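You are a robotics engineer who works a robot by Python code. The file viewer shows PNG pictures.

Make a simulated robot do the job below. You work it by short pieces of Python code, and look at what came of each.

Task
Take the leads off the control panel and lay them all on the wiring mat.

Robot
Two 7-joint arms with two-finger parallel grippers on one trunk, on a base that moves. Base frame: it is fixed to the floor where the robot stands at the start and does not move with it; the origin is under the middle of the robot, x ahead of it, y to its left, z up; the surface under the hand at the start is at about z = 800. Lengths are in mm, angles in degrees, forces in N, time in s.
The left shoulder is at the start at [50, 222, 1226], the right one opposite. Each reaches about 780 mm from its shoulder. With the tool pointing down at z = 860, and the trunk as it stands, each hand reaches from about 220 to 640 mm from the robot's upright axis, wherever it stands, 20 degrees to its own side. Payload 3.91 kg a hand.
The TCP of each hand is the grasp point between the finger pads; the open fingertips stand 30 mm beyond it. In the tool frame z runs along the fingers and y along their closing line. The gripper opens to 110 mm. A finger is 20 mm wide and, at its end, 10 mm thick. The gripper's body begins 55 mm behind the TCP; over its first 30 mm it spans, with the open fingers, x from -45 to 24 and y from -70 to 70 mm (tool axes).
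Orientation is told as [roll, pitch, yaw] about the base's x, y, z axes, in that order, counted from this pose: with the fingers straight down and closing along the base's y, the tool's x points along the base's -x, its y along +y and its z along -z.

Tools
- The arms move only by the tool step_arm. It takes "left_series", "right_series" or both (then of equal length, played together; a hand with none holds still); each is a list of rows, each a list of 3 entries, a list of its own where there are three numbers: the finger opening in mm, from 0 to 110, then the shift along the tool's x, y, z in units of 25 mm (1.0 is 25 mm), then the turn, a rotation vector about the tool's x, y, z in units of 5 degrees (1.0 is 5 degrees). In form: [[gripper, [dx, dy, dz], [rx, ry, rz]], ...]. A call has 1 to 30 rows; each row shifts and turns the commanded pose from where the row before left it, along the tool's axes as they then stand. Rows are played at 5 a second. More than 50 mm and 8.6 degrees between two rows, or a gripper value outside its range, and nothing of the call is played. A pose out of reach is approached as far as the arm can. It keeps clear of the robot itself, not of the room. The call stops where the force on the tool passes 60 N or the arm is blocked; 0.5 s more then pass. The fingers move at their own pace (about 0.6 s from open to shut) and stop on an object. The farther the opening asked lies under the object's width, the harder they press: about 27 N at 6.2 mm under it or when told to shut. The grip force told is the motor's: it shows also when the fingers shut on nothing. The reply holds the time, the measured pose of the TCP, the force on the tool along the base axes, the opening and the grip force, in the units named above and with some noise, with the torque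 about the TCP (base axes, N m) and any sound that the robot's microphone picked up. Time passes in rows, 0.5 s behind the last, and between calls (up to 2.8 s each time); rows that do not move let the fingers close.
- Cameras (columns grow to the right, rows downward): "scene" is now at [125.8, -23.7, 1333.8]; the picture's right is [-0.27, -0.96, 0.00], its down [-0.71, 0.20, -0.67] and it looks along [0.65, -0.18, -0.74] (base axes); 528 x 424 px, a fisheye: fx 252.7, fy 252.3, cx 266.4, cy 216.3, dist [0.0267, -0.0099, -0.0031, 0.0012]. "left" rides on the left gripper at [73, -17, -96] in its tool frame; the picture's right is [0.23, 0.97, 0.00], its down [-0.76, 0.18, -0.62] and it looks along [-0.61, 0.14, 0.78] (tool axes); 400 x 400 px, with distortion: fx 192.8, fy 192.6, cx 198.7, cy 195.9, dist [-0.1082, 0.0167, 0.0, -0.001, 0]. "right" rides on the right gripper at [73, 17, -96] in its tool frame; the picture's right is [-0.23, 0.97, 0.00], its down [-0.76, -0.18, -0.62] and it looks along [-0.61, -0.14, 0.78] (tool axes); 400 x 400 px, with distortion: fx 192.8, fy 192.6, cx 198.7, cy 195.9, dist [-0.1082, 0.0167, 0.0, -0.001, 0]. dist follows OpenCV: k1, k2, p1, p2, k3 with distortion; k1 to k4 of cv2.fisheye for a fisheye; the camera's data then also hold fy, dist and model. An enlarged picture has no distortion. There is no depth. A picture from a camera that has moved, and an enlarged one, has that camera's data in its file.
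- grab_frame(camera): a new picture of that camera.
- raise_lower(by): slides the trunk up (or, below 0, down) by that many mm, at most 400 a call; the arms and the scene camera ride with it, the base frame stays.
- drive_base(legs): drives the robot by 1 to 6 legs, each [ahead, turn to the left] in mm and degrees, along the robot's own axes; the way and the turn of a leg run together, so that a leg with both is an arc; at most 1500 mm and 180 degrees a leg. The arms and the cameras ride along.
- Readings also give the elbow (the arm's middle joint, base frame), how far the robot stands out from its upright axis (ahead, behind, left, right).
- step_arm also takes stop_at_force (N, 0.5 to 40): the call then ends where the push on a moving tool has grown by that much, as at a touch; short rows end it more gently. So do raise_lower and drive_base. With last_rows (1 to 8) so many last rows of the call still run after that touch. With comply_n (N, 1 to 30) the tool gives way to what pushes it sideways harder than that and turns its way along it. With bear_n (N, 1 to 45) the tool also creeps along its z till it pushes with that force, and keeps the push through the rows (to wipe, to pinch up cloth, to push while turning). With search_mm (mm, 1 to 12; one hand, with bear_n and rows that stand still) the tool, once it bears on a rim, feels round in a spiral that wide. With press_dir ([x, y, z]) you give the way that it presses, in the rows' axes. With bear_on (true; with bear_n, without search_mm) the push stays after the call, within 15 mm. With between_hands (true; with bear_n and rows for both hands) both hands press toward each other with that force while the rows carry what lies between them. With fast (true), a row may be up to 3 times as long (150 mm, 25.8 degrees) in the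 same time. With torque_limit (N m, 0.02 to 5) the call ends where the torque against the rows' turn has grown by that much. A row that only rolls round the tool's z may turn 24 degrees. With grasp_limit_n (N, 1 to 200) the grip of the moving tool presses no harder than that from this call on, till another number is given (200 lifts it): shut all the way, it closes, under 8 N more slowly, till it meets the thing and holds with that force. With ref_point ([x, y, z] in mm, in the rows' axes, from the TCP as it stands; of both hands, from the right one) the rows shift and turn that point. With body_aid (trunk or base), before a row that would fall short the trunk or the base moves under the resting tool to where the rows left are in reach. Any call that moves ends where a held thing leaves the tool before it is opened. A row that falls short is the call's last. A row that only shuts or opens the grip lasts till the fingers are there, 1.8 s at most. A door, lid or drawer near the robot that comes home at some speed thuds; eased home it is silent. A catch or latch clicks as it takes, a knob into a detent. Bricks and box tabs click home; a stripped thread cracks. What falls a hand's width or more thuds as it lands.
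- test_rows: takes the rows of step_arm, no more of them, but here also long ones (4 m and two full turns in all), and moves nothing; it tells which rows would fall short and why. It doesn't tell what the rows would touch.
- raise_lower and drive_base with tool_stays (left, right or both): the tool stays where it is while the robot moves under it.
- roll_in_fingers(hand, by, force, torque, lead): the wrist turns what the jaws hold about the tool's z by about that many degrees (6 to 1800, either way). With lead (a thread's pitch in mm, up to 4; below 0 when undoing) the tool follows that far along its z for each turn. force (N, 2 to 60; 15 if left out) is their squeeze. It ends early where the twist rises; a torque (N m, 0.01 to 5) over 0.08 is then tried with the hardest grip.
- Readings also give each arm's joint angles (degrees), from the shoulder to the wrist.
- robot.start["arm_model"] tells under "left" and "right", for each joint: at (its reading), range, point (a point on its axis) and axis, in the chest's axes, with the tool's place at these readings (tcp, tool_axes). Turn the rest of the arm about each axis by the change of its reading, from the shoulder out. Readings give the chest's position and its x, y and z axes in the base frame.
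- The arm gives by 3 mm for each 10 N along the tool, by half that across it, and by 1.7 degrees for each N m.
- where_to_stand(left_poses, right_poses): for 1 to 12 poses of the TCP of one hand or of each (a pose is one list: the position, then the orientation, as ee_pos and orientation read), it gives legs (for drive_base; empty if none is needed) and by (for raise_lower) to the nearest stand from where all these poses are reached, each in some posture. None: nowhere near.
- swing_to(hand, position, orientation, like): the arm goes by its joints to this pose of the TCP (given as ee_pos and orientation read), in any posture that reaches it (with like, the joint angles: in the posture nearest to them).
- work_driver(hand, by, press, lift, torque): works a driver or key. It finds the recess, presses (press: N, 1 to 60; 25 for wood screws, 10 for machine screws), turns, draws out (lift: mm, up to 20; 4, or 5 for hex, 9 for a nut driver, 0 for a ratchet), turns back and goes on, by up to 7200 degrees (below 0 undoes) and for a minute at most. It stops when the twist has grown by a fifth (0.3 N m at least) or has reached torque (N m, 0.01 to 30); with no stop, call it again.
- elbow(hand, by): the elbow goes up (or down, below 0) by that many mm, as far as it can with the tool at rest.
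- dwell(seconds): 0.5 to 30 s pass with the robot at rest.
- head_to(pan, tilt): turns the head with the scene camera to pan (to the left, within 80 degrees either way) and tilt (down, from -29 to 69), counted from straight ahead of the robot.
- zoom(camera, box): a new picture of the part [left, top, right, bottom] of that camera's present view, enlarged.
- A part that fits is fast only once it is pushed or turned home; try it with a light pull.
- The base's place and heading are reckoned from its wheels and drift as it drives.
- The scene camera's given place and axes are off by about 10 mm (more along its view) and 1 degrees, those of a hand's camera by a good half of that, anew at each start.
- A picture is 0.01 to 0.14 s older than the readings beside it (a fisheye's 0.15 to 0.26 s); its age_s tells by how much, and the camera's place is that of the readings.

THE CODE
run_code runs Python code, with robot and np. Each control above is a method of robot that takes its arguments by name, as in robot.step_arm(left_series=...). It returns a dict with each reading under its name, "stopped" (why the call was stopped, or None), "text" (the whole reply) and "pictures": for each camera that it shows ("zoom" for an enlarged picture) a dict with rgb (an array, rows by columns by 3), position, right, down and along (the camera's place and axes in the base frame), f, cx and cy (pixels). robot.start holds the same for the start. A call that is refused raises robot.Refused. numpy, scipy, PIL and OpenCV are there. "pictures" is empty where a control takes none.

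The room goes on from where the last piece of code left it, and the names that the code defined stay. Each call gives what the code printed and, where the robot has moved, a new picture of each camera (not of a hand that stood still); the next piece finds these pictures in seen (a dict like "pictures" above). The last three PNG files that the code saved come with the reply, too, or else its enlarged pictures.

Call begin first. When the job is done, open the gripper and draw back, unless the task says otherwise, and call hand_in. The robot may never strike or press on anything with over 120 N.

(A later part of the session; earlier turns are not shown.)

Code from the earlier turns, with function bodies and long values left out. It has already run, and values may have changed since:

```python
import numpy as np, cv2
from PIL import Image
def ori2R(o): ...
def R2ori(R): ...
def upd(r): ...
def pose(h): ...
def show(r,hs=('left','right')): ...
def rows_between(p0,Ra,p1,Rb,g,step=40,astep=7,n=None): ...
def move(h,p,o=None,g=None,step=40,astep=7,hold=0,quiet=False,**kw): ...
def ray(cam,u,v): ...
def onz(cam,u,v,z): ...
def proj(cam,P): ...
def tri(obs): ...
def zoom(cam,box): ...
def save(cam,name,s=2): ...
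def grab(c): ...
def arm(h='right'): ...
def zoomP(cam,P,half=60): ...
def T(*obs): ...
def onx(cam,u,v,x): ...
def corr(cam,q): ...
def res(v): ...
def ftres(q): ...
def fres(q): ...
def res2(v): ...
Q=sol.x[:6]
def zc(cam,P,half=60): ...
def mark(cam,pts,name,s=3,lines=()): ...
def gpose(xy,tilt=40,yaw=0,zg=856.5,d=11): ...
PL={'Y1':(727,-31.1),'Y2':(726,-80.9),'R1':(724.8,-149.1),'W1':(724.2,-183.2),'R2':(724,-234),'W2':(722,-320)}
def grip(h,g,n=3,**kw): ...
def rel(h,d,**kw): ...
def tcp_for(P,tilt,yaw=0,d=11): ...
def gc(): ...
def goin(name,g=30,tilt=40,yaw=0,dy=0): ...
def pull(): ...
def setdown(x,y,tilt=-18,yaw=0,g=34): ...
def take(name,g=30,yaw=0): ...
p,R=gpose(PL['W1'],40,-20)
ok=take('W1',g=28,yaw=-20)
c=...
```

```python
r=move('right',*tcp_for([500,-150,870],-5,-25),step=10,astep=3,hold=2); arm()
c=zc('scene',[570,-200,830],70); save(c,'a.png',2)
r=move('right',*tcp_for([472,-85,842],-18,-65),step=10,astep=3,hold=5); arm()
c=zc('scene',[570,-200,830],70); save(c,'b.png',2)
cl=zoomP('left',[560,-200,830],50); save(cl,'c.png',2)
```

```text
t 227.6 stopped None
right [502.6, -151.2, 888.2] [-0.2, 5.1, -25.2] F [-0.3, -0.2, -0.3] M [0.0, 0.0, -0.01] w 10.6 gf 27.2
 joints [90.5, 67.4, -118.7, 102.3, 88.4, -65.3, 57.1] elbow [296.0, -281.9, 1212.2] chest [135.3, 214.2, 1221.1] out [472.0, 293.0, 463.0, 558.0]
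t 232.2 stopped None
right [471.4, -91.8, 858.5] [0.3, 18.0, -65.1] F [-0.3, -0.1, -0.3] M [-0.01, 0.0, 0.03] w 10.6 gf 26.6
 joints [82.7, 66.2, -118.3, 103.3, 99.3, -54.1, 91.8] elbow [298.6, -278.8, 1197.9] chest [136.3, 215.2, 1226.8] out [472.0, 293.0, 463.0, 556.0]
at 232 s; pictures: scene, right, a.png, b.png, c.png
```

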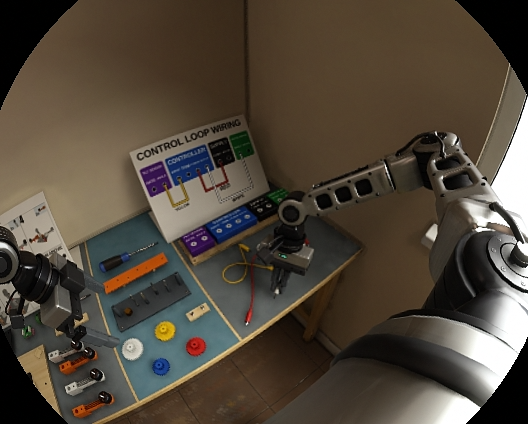

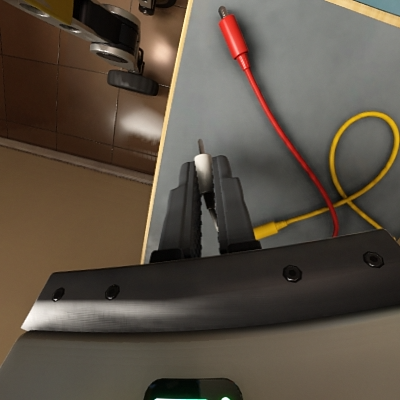

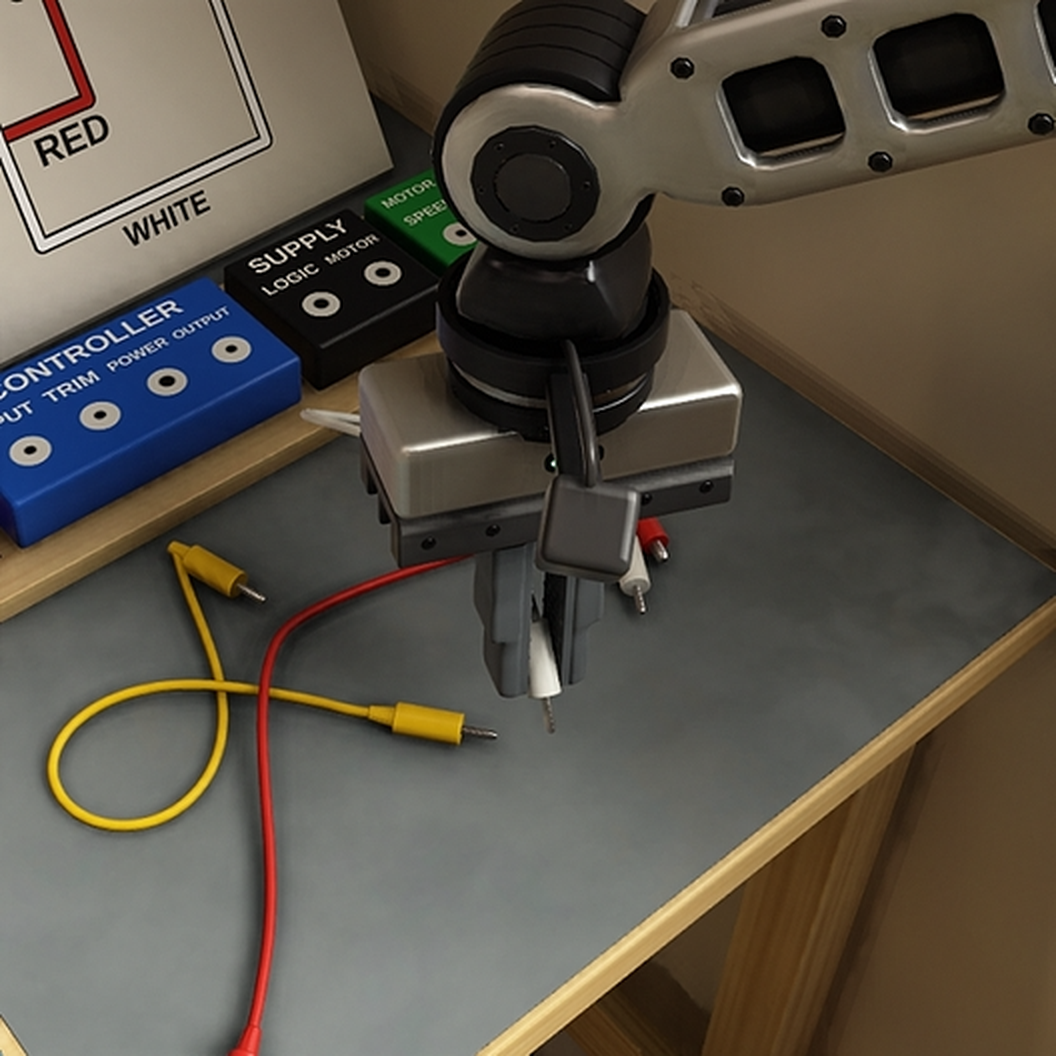

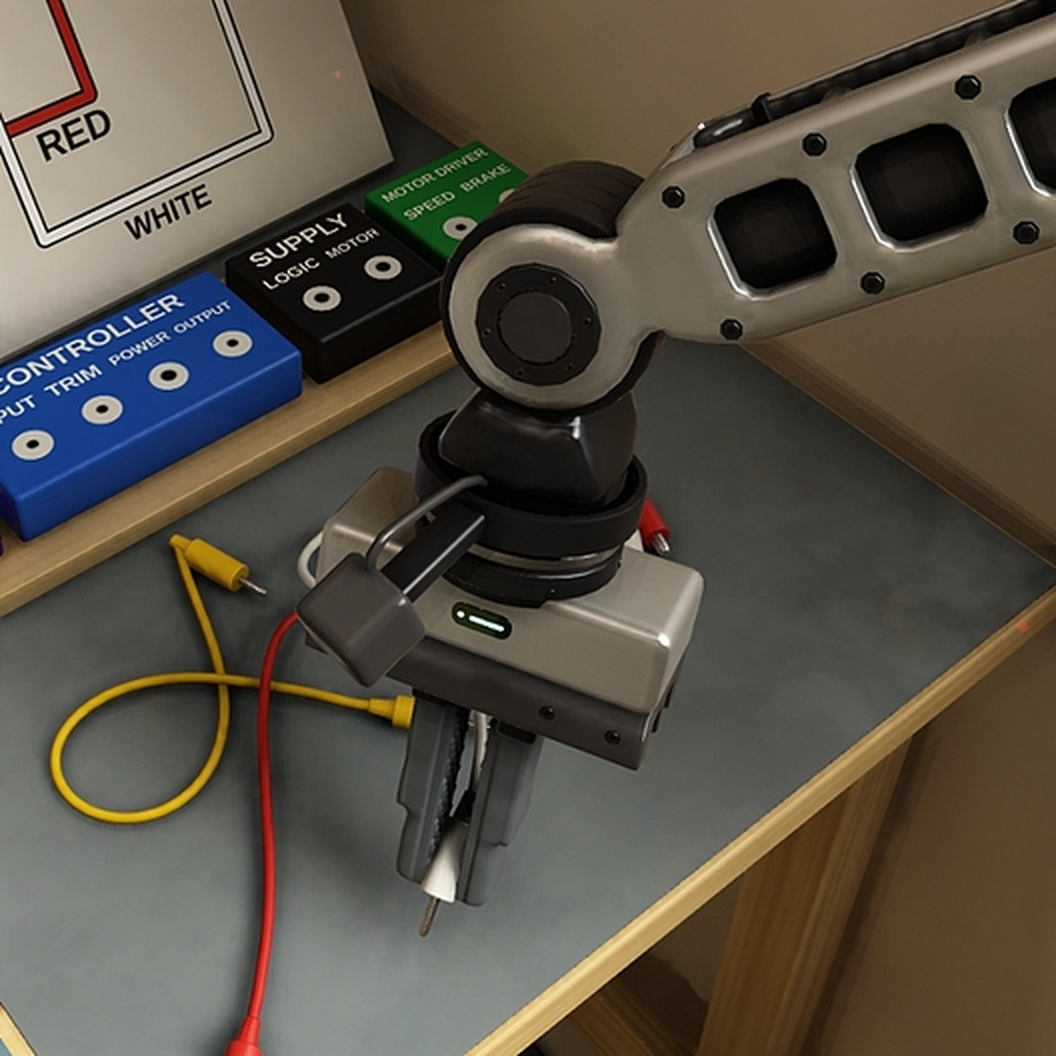

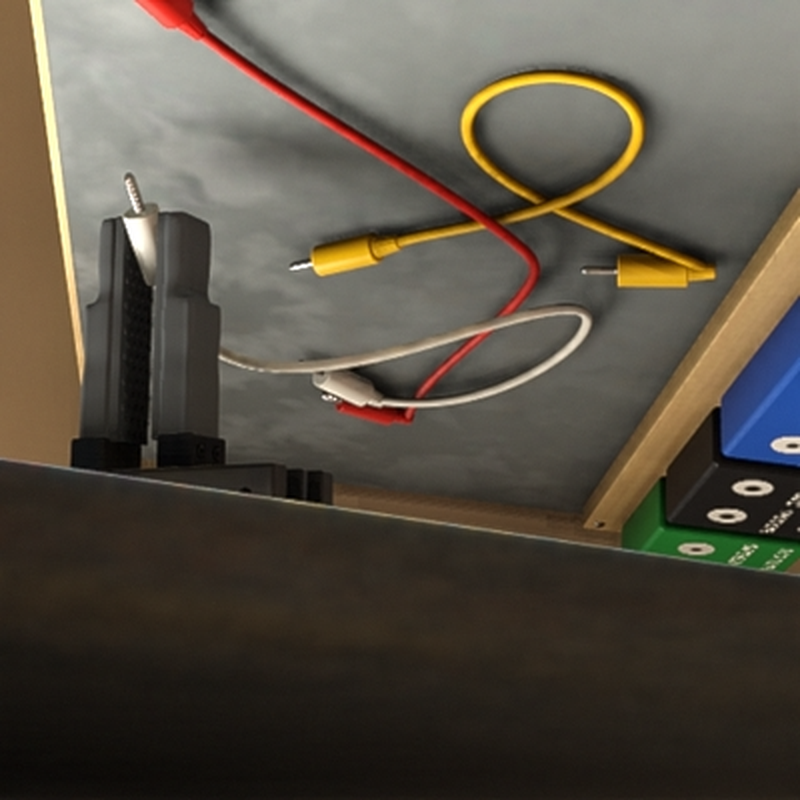

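```python
r=move('right',*tcp_for([478,-135,842],-18,-62),step=8,astep=3,hold=2)
setdown(478,-140,-18,-62); arm()
r=move('right',[480,-150,980],[0,0,-30],step=20,astep=5)
r=move('right',[490,-230,1030],[0,-5,0],step=20,astep=5,hold=5); arm()
c=zc('scene',[560,-140,830],80); save(c,'a.png',2)
cl=zoomP('left',[540,-100,820],60); save(cl,'c.png',2)
```

```text
t 234.1 stopped None
right [481.4, -139.9, 860.2] [0.1, 18.2, -62.0] F [-0.2, -0.1, -0.1] M [-0.04, -0.03, 0.01] w 10.6 gf 26.3
t 237.1 stopped None
right [480.2, -143.7, 834.9] [0.1, 18.2, -62.0] F [0.2, -0.3, -0.4] M [-0.01, -0.03, 0.02] w 10.6 gf 27.3
t 237.9 stopped None
right [480.1, -143.9, 834.8] [0.1, 18.2, -62.0] F [0.2, 0.4, -0.7] M [-0.03, -0.02, 0.01] w 13.8 gf 0.7
t 239.0 stopped None
right [480.1, -143.9, 834.9] [0.1, 18.2, -62.0] F [0.2, 0.2, 0.0] M [-0.02, 0.0, 0.02] w 33.9 gf 0.1
t 240.9 stopped None
right [480.1, -143.5, 884.8] [0.1, 18.2, -62.0] F [-0.3, -0.2, 0.2] M [-0.02, 0.03, -0.01] w 33.9 gf 0.0
 joints [83.2, 71.0, -113.8, 97.7, 103.6, -62.3, 78.5] elbow [276.5, -286.3, 1211.1] chest [136.6, 214.2, 1231.7] out [472.0, 293.0, 463.0, 561.0]
t 242.9 stopped None
right [481.3, -150.9, 980.5] [0.2, 0.1, -29.7] F [0.9, 0.8, -0.1] M [0.04, -0.02, 0.0] w 33.9 gf 0.0
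t 245.4 stopped None
right [489.6, -228.8, 1029.6] [-0.3, -5.0, 0.2] F [0.2, -0.6, -0.5] M [0.01, 0.01, -0.01] w 33.9 gf 0.1
 joints [99.0, 87.5, -101.6, 109.9, 87.5, -82.8, 19.9] elbow [194.7, -306.9, 1232.8] chest [136.6, 214.2, 1231.6] out [472.0, 293.0, 463.0, 577.0]
at 245 s; pictures: scene, right, a.png, c.png
```

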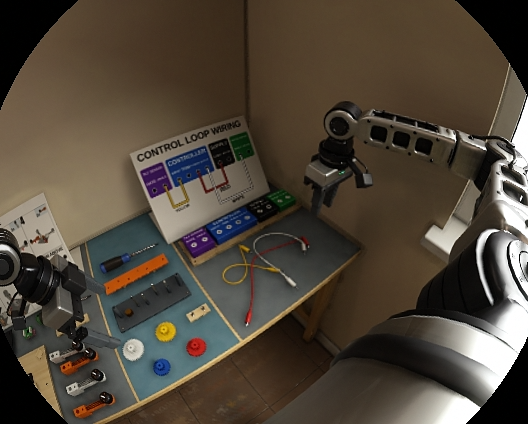

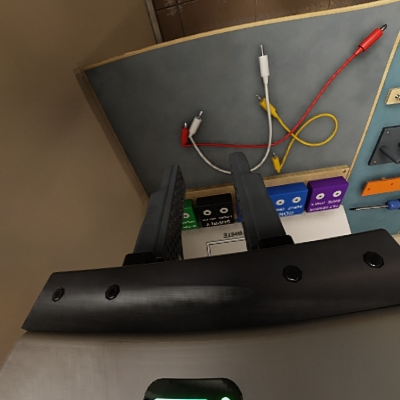

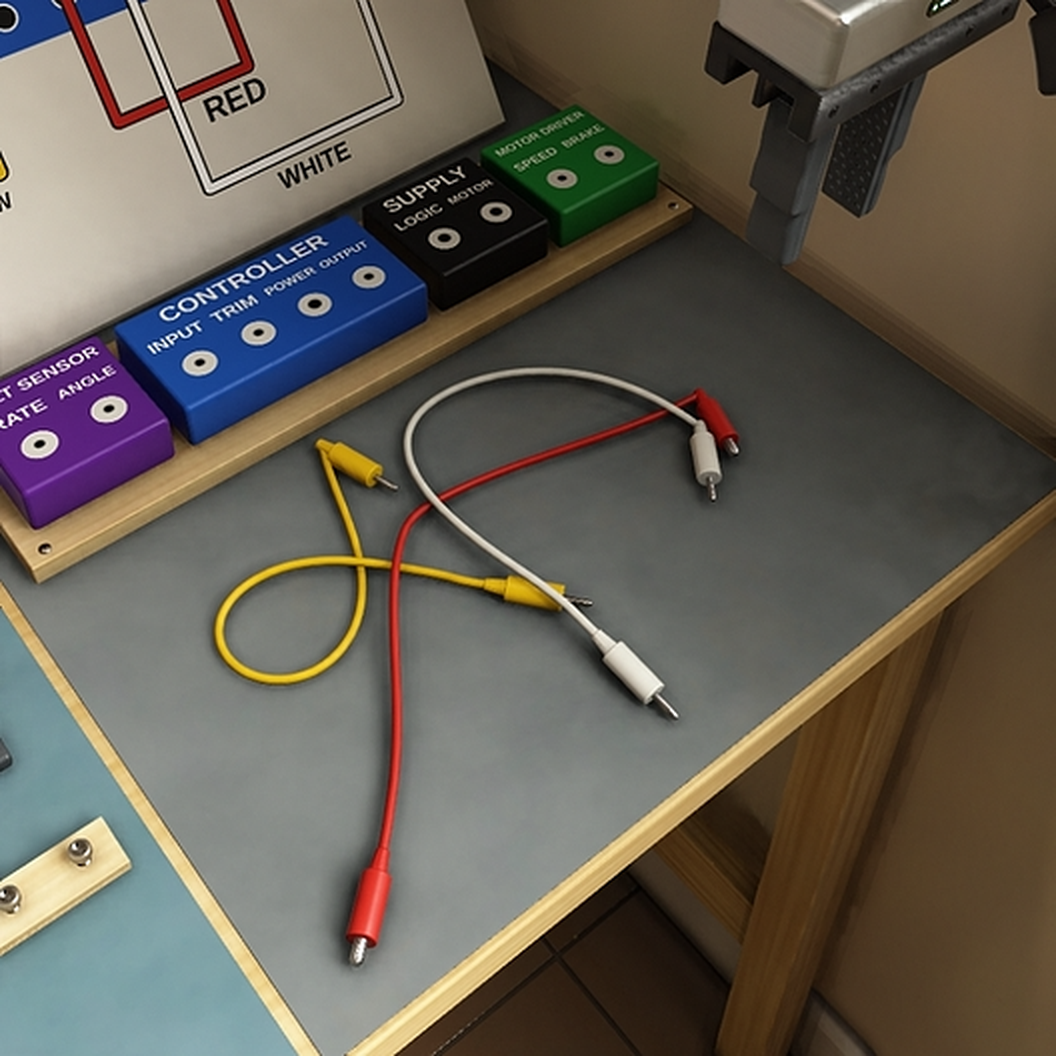

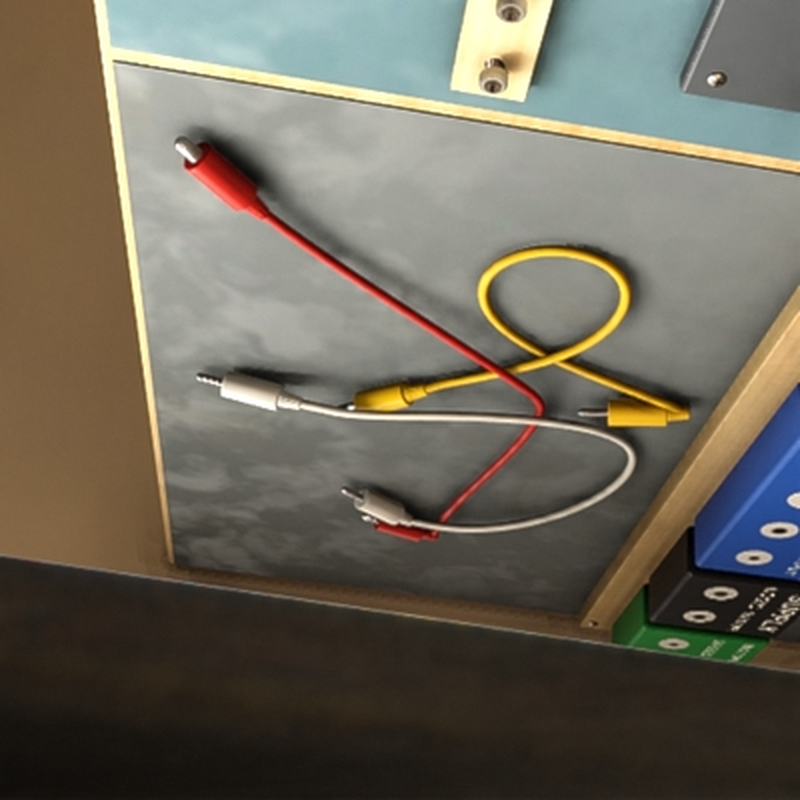

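```python
r=move('right',[560,-140,990],[0,10,0],g=110,step=20,astep=4,hold=4); arm()
r=upd(robot.dwell(seconds=3))
F1=zoom('right',[60,10,390,290]); F1['tcp']=pose('right'); F1=corr(F1,Q); save(F1,'a.png',3)
r=move('right',[530,-170,930],[0,-15,0],g=110,step=20,astep=4,hold=4); arm()
F2=zoom('right',[70,0,330,220]); F2['tcp']=pose('right'); F2=corr(F2,Q); save(F2,'b.png',3)
```

```text
t 247.7 stopped None
right [558.2, -139.2, 989.9] [-0.2, 10.0, -0.5] F [-0.5, -0.3, -0.3] M [-0.01, -0.02, -0.01] w 109.6 gf 0.0
 joints [92.9, 58.4, -105.3, 90.8, 96.2, -85.9, 29.1] elbow [333.1, -258.5, 1236.8] chest [135.9, 215.9, 1236.5] out [523.0, 293.0, 463.0, 532.0]
t 253.0 stopped None
right [531.3, -171.6, 929.8] [0.3, -14.9, 0.2] F [-0.1, 0.0, -0.5] M [0.03, -0.01, 0.0] w 109.6 gf 0.1
 joints [86.0, 77.8, -108.0, 110.7, 72.0, -57.3, 36.0] elbow [243.8, -297.7, 1213.2] chest [135.6, 214.7, 1227.9] out [472.0, 293.0, 463.0, 573.0]
at 253 s; pictures: scene, right, a.png, b.png
```

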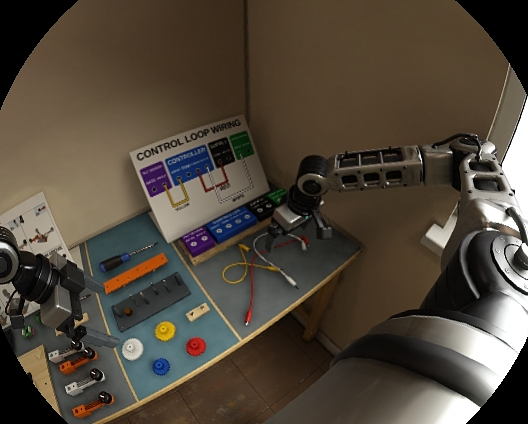

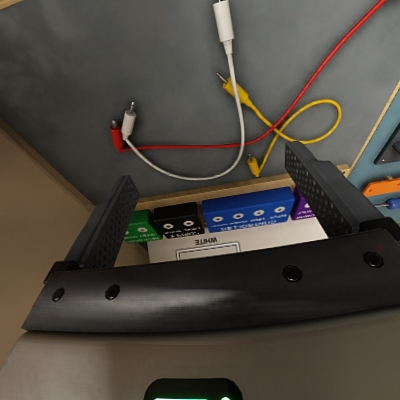

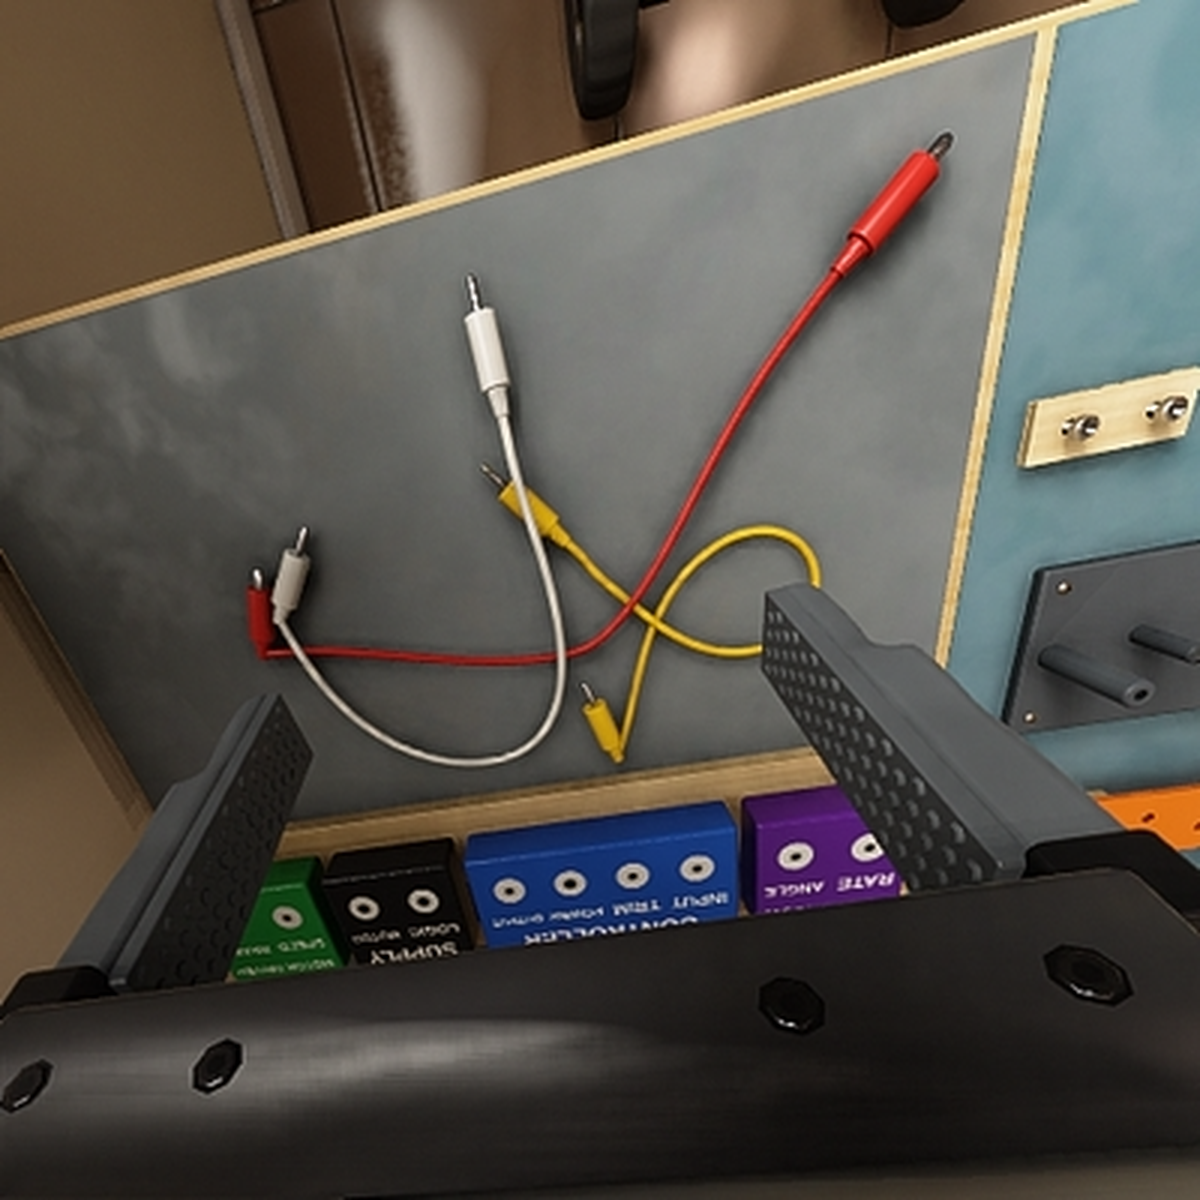

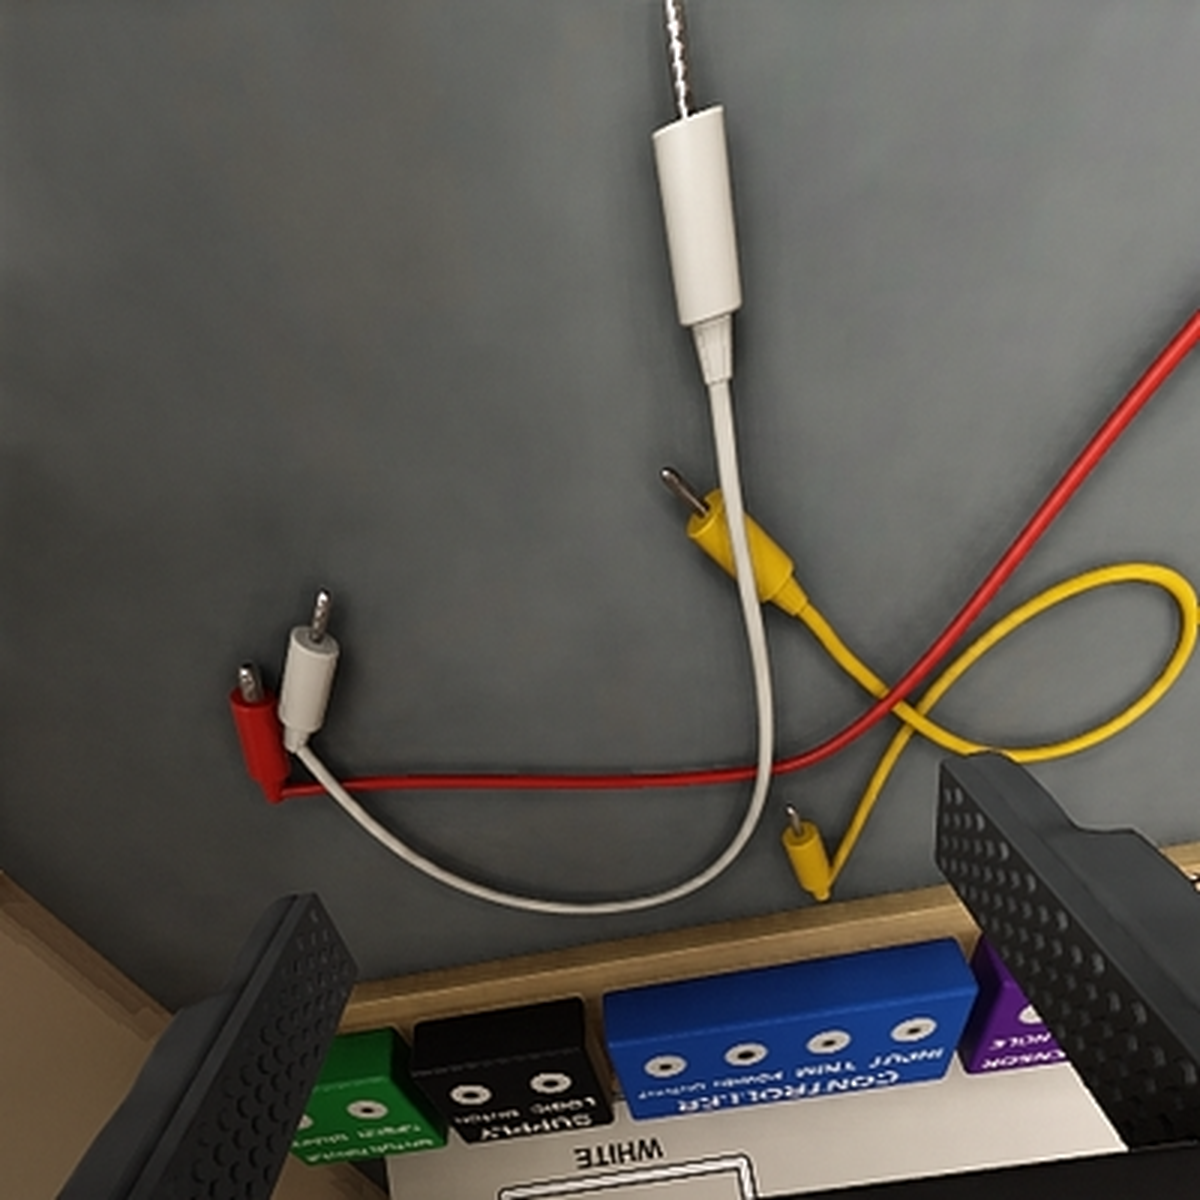

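```python
for n,a,b in [('W front tail',(503,417),(718,380)),('W front body',(486,348),(698,215)),('W back pin',(304,529),(323,592)),('W back tail',(280,623),(296,748)),('R back pin',(256,570),(246,665)),('R back tail',(264,657),(277,800)),('Y pin',(483,465),(664,469)),('Y tail',(566,544),(800,610)),('Y2 pin',(584,684),(790,805)),('Y2 tail',(619,761),(823,897))]:
    print(n,*T((F1,*a,3),(F2,*b,3)))
for n,uv in [('Wpin',(472,274)),('Rpin',(948,133)),('edge',(470,200)),('corner',(1036,36)),('Wapex',(480,764))]:
    print(n,onz(F1,uv[0]/3,uv[1]/3,801 if n in('edge','corner') else 806))
r=move('right',[520,-200,1030],[0,0,0],g=110,step=20,astep=4,hold=4)
ims=[]
for i in range(3):
    z=zoom('right',[130,20,390,200]); ims.append(np.asarray(z['rgb']))
    if i<2: r=upd(robot.dwell(seconds=12))
Image.fromarray(np.concatenate(ims,1).astype(np.uint8)).resize((1800,600),Image.LANCZOS).save('a.png')
d=np.abs(ims[2].astype(int)-ims[0].astype(int)).max(2); Image.fromarray(np.clip(d*3,0,255).astype(np.uint8)).resize((800,800)).save('b.png')
```

```text
W front tail [ 496.6 -138.1  813.3] [0.3, 0.3]
W front body [ 472.7 -139.4  812.6] [0.2, 0.2]
W back pin [ 519.1 -236.2  805.5] [0.4, 0.4]
W back tail [ 557.3 -264.6  807.1] [0.1, 0.1]
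R back pin [ 531.2 -265.   806.3] [0.8, 0.8]
R back tail [ 571.5 -278.6  809.4] [0.2, 0.2]
Y pin [ 511.8 -150.4  807.3] [0.2, 0.2]
Y tail [ 550.8 -121.3  808.8] [0.1, 0.1]
Y2 pin [ 621.  -123.4  803.6] [0.0, 0.0]
Y2 tail [ 668.1 -111.9  806.2] [0.2, 0.2]
Wpin [ 448.8 -139.1  806. ]
Rpin [450.2  24.5 806. ]
edge [ 427.1 -134.9  801. ]
corner [432.2  50.8 801. ]
Wapex [ 656. -186.  806.]
t 255.1 stopped None
right [520.5, -200.4, 1031.0] [0.1, -0.3, 0.1] F [-0.2, -0.2, 0.5] M [0.02, -0.03, 0.03] w 109.6 gf 0.1
at 279 s; pictures: scene, right, a.png, b.png
```

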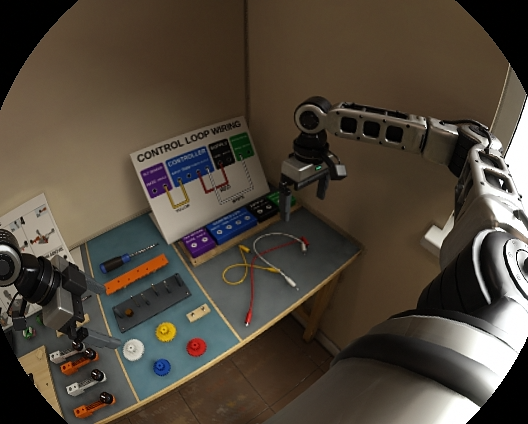

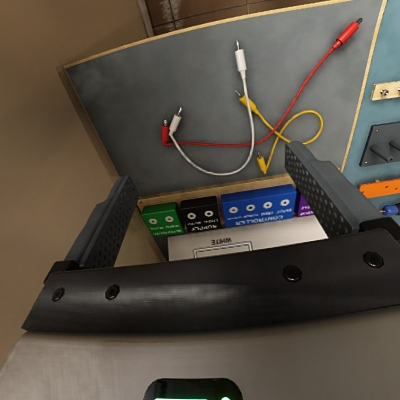

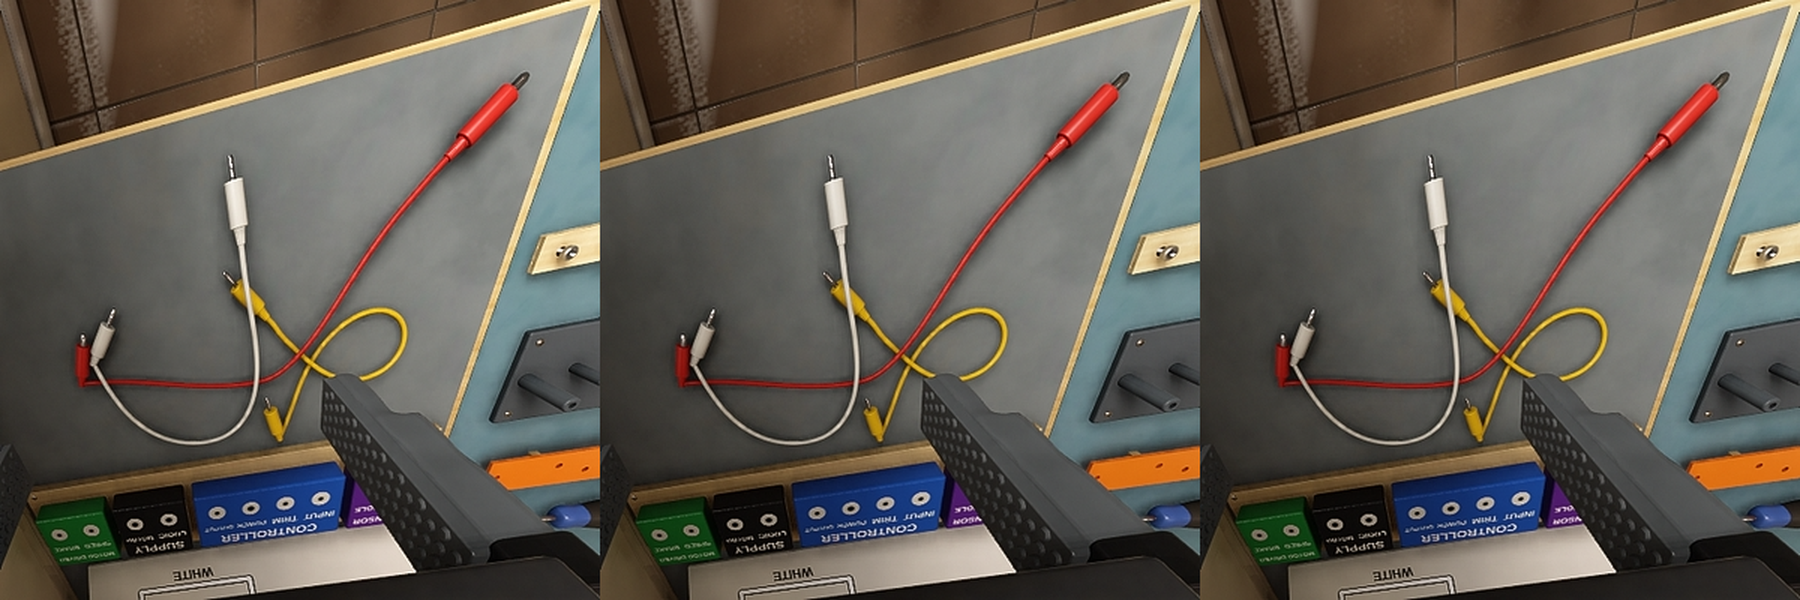

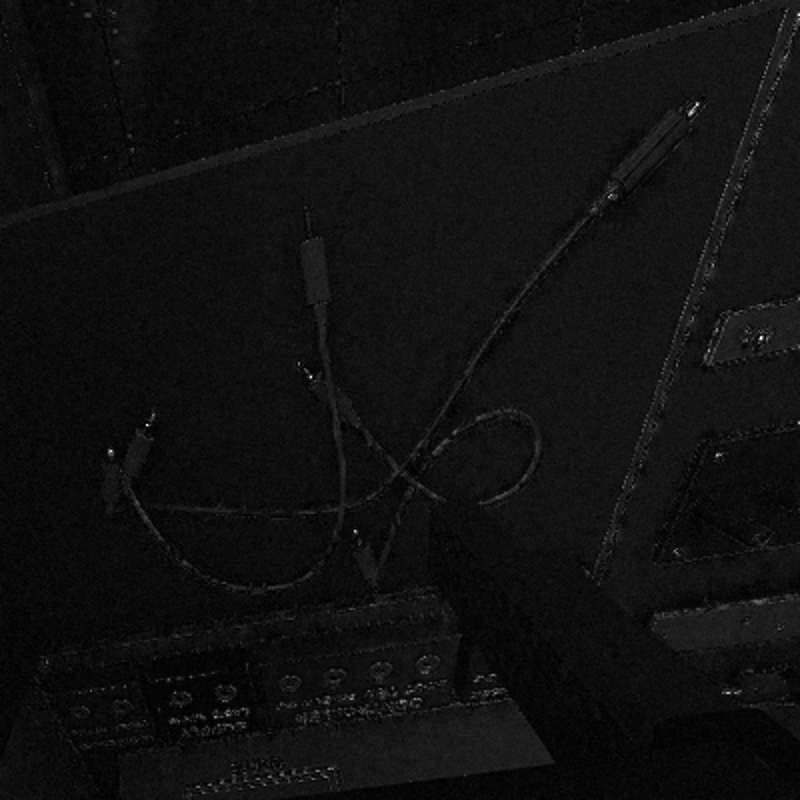

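```python
r=move('right',[474,-139,880],[0,0,0],g=36,step=15,astep=4,hold=2)
c=zc('right',[474,-139,810],70); mark(c,[[472.7,-139.4,812],[496.6,-138.1,813]],'a.png',2)
r=move('right',[474,-139,834],[0,0,0],step=4,hold=2,stop_at_force=3)
c=zc('right',[474,-139,810],60); save(c,'b.png',2)
```

```text
t 282.0 stopped None
right [474.1, -138.4, 878.7] [-0.1, 0.0, 0.0] F [-0.5, 0.0, 0.0] M [0.0, 0.04, 0.02] w 35.7 gf 0.2
t 285.0 stopped None
right [473.2, -139.8, 834.8] [-0.1, 0.0, 0.1] F [0.1, 0.4, 0.8] M [-0.01, -0.01, 0.01] w 35.7 gf 0.1
at 285 s; pictures: scene, right, a.png, b.png
```

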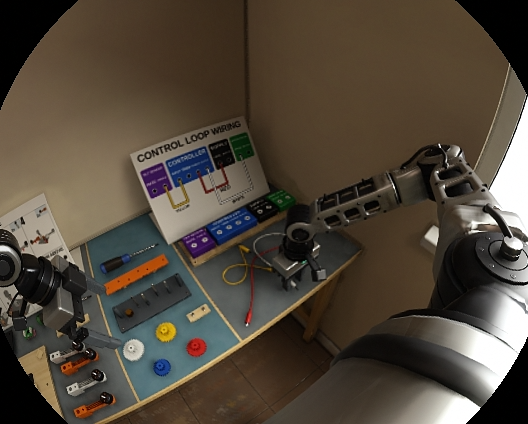

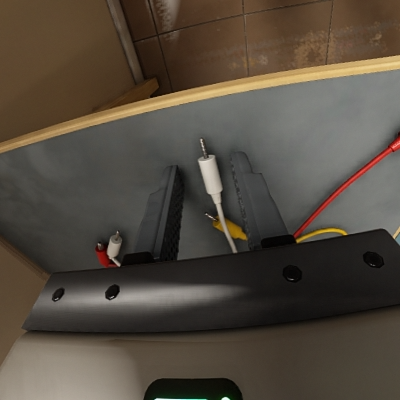

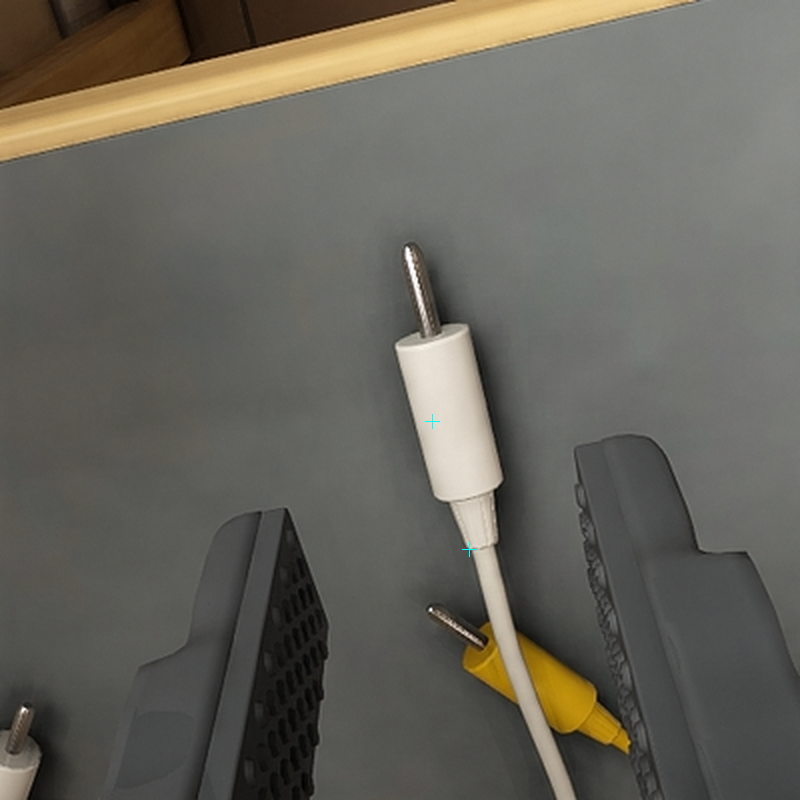

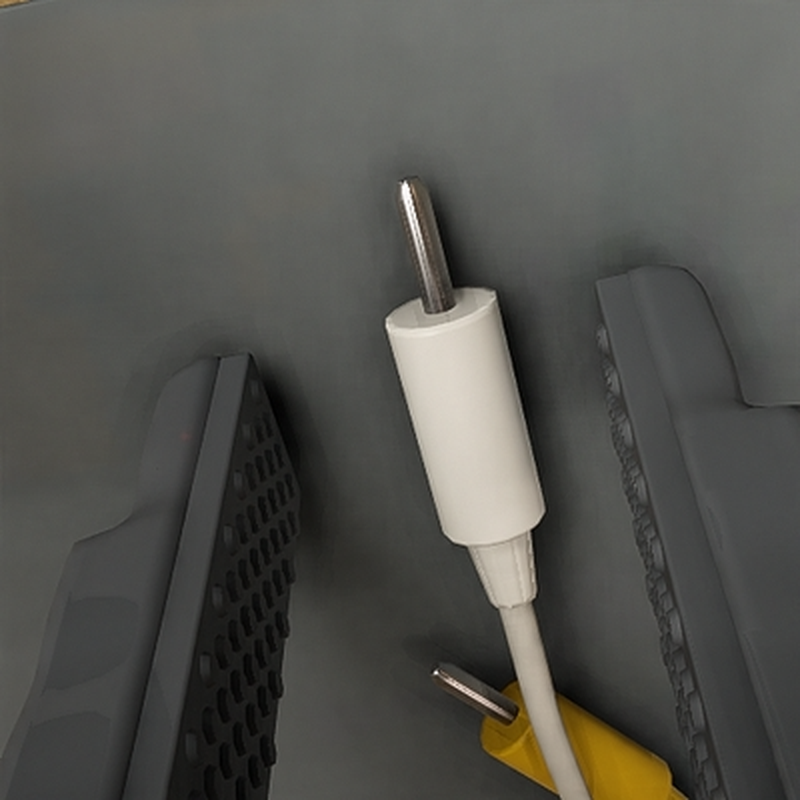

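```python
r=move('right',[474,-137.5,833],[0,0,0],step=2,hold=1,stop_at_force=3)
r=grip('right',4,4)
if 8<r['right_gripper_width']<14:
    r=rel('right',[0,0,30],step=6)
    r=move('right',[482,-88,862],[0,0,-8],step=8,astep=2,hold=1)
    r=move('right',[482,-88,833],[0,0,-8],step=3,stop_at_force=2.5,hold=2)
    grip('right',16,2); grip('right',34,3)
    r=rel('right',[0,0,50],step=8)
    r=move('right',[520,-200,1030],[0,0,0],g=110,step=20,astep=4,hold=5)
r=upd(robot.dwell(seconds=4))
F3=zoom('right',[130,0,390,210]); F3['tcp']=pose('right'); F3=corr(F3,Q); save(F3,'a.png',3)
cl=zoomP('left',[540,-100,820],60); save(cl,'c.png',2)
```

```text
t 286.1 stopped None
right [475.2, -136.9, 833.4] [0.0, 0.2, -0.2] F [0.4, -0.1, -0.5] M [0.01, -0.01, 0.03] w 35.7 gf 0.0
t 287.3 stopped None
right [475.1, -137.0, 833.4] [0.0, 0.2, -0.2] F [1.5, 0.3, -0.5] M [0.0, -0.01, -0.01] w 11.0 gf 21.0
t 288.6 stopped None
right [473.8, -136.1, 863.5] [0.0, 0.1, -0.2] F [-0.4, 0.5, 0.2] M [0.02, 0.02, 0.01] w 11.0 gf 21.1
t 290.6 stopped None
right [484.0, -87.8, 862.3] [-0.1, 0.2, -8.1] F [-0.1, 0.8, -0.3] M [0.01, -0.02, -0.01] w 11.0 gf 21.4
t 293.1 stopped None
right [480.1, -88.3, 832.1] [0.2, 0.0, -8.1] F [0.1, 0.3, 0.2] M [0.01, -0.03, 0.01] w 11.0 gf 20.7
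t 293.9 stopped None
right [480.1, -88.2, 832.1] [0.2, 0.0, -8.1] F [0.6, 0.2, 0.3] M [-0.01, 0.0, 0.0] w 16.0 gf 0.0
t 294.9 stopped None
right [480.1, -88.2, 832.1] [0.2, 0.0, -8.1] F [0.2, 1.1, -0.4] M [0.0, -0.01, 0.0] w 34.0 gf 0.1
t 296.6 stopped None
right [479.5, -87.5, 881.5] [0.2, -0.1, -8.0] F [0.1, 0.1, 0.2] M [0.01, -0.05, 0.0] w 33.8 gf 0.1
t 299.7 stopped None
right [521.1, -199.9, 1031.4] [0.1, -0.1, -0.1] F [0.9, -0.3, -0.1] M [0.0, -0.01, -0.02] w 110.0 gf 0.0
at 304 s; pictures: scene, right, a.png, c.png
```

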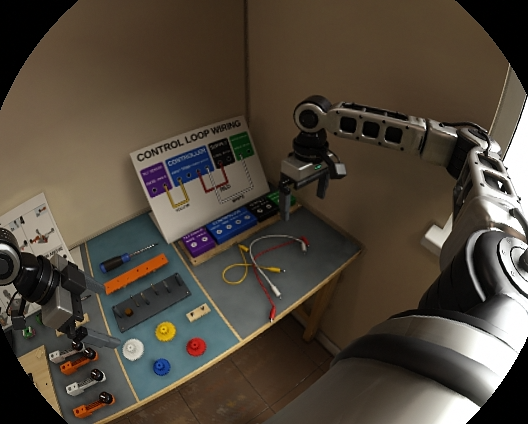

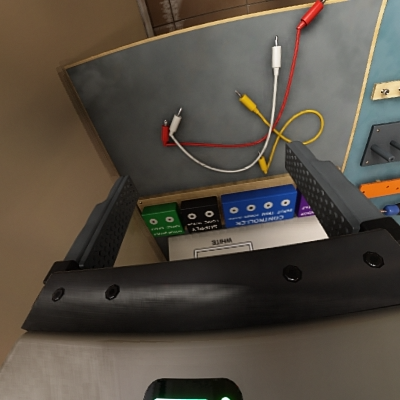

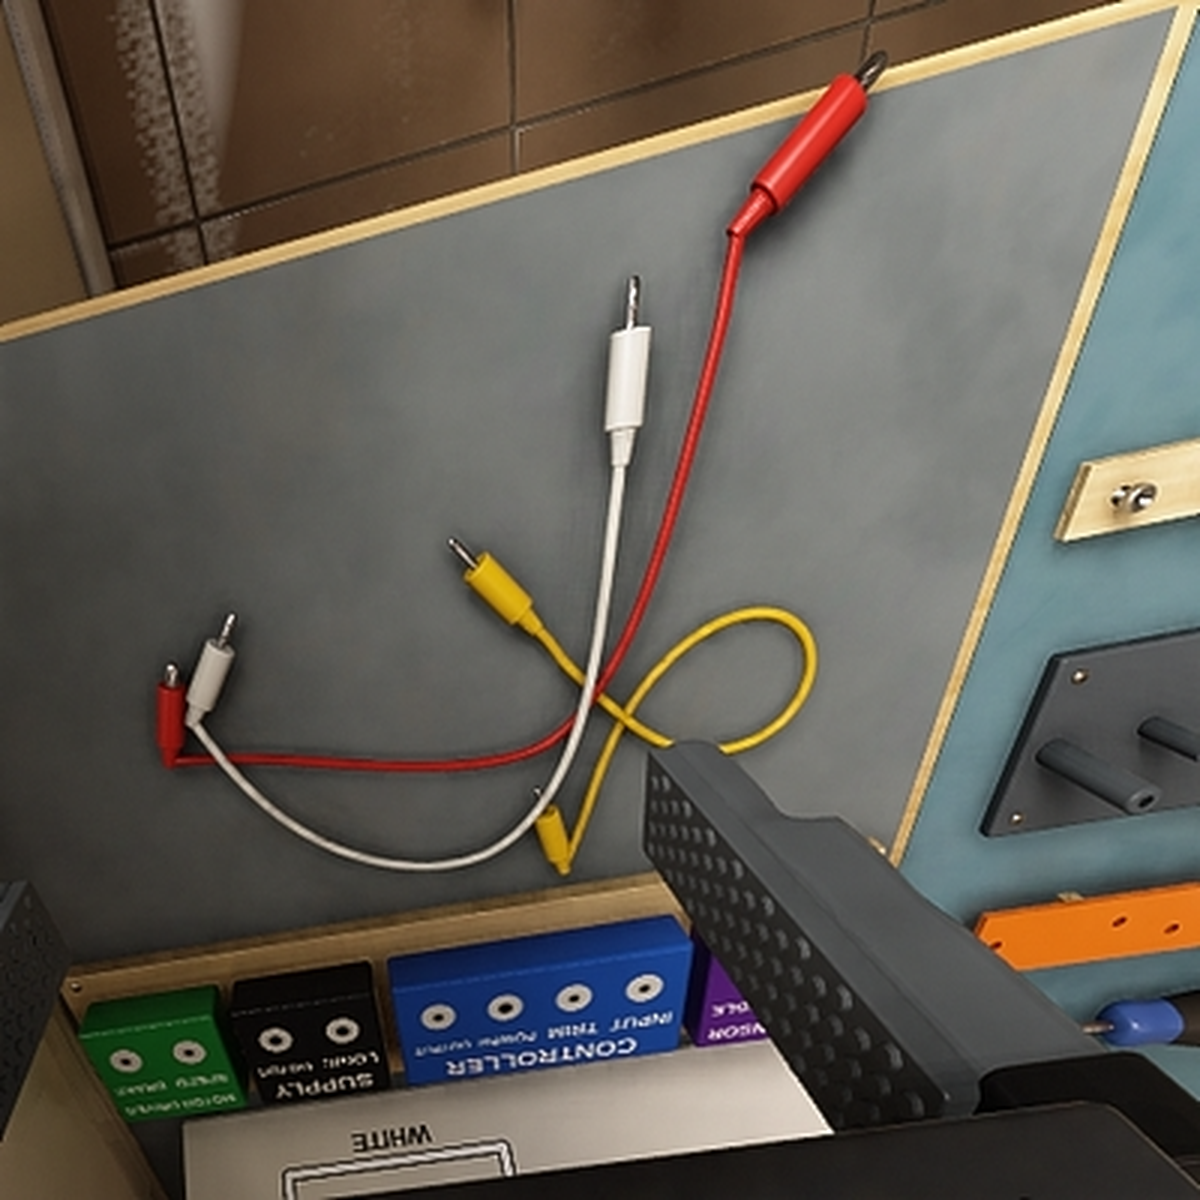

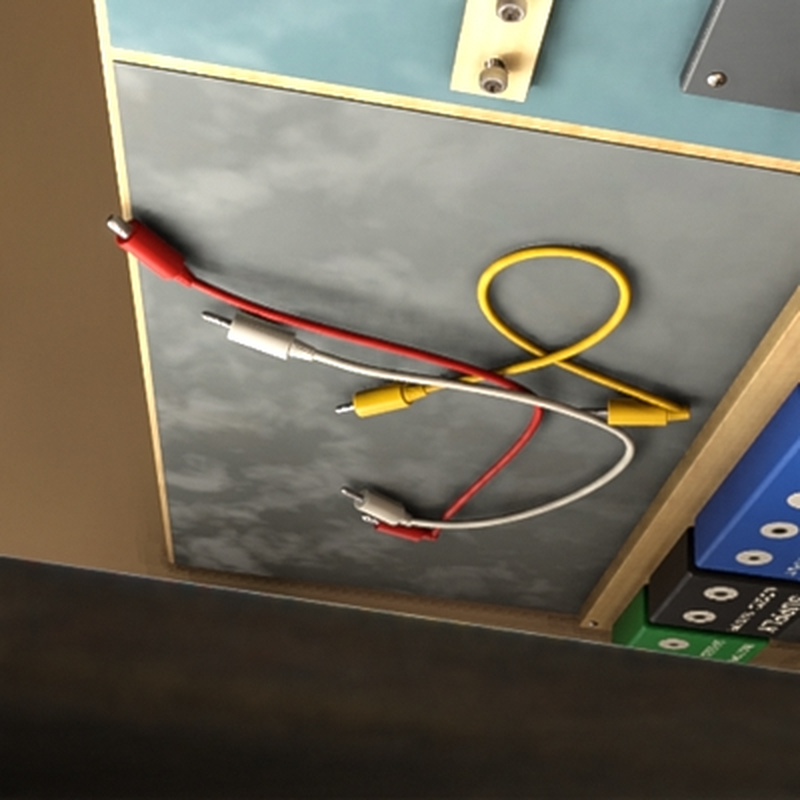

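```python
F4=zoom('right',[250,0,350,100]); F4['tcp']=pose('right'); F4=corr(F4,Q); save(F4,'a.png',2)
pin=onz(F3,882/3,55/3,807); tail=onz(F3,735/3,235/3,807); b0=onz(F3,852/3,88/3,807); b1=onz(F3,768/3,200/3,807)
print(pin,b0,b1,tail)
yw=np.degrees(np.arctan2(*(tail-pin)[1::-1])); cb=(b0+b1)/2; print(yw,cb)
r=move('right',[cb[0]+3,cb[1],885],[0,0,yw],g=40,step=25,astep=6,hold=2); arm()
H=zc('right',cb,80); mark(H,[pin,b0,b1,tail],'b.png',2)
```

```text
[422.7 -25.  807. ] [427.2 -31.5 807. ] [444.8 -50.4 807. ] [450.4 -58.7 807. ]
-50.5842197168185 [436.  -40.9 807. ]
t 306.4 stopped None
right [437.8, -41.5, 884.7] [0.0, -0.2, -50.3] F [-0.6, -0.2, 0.1] M [-0.01, 0.01, -0.02] w 40.1 gf 0.0
 joints [73.1, 64.0, -105.8, 125.1, 64.5, -69.8, 114.7] elbow [302.9, -273.2, 1183.7] chest [135.6, 215.1, 1231.4] out [472.0, 293.0, 463.0, 546.0]
at 306 s; pictures: scene, right, a.png, b.png
```

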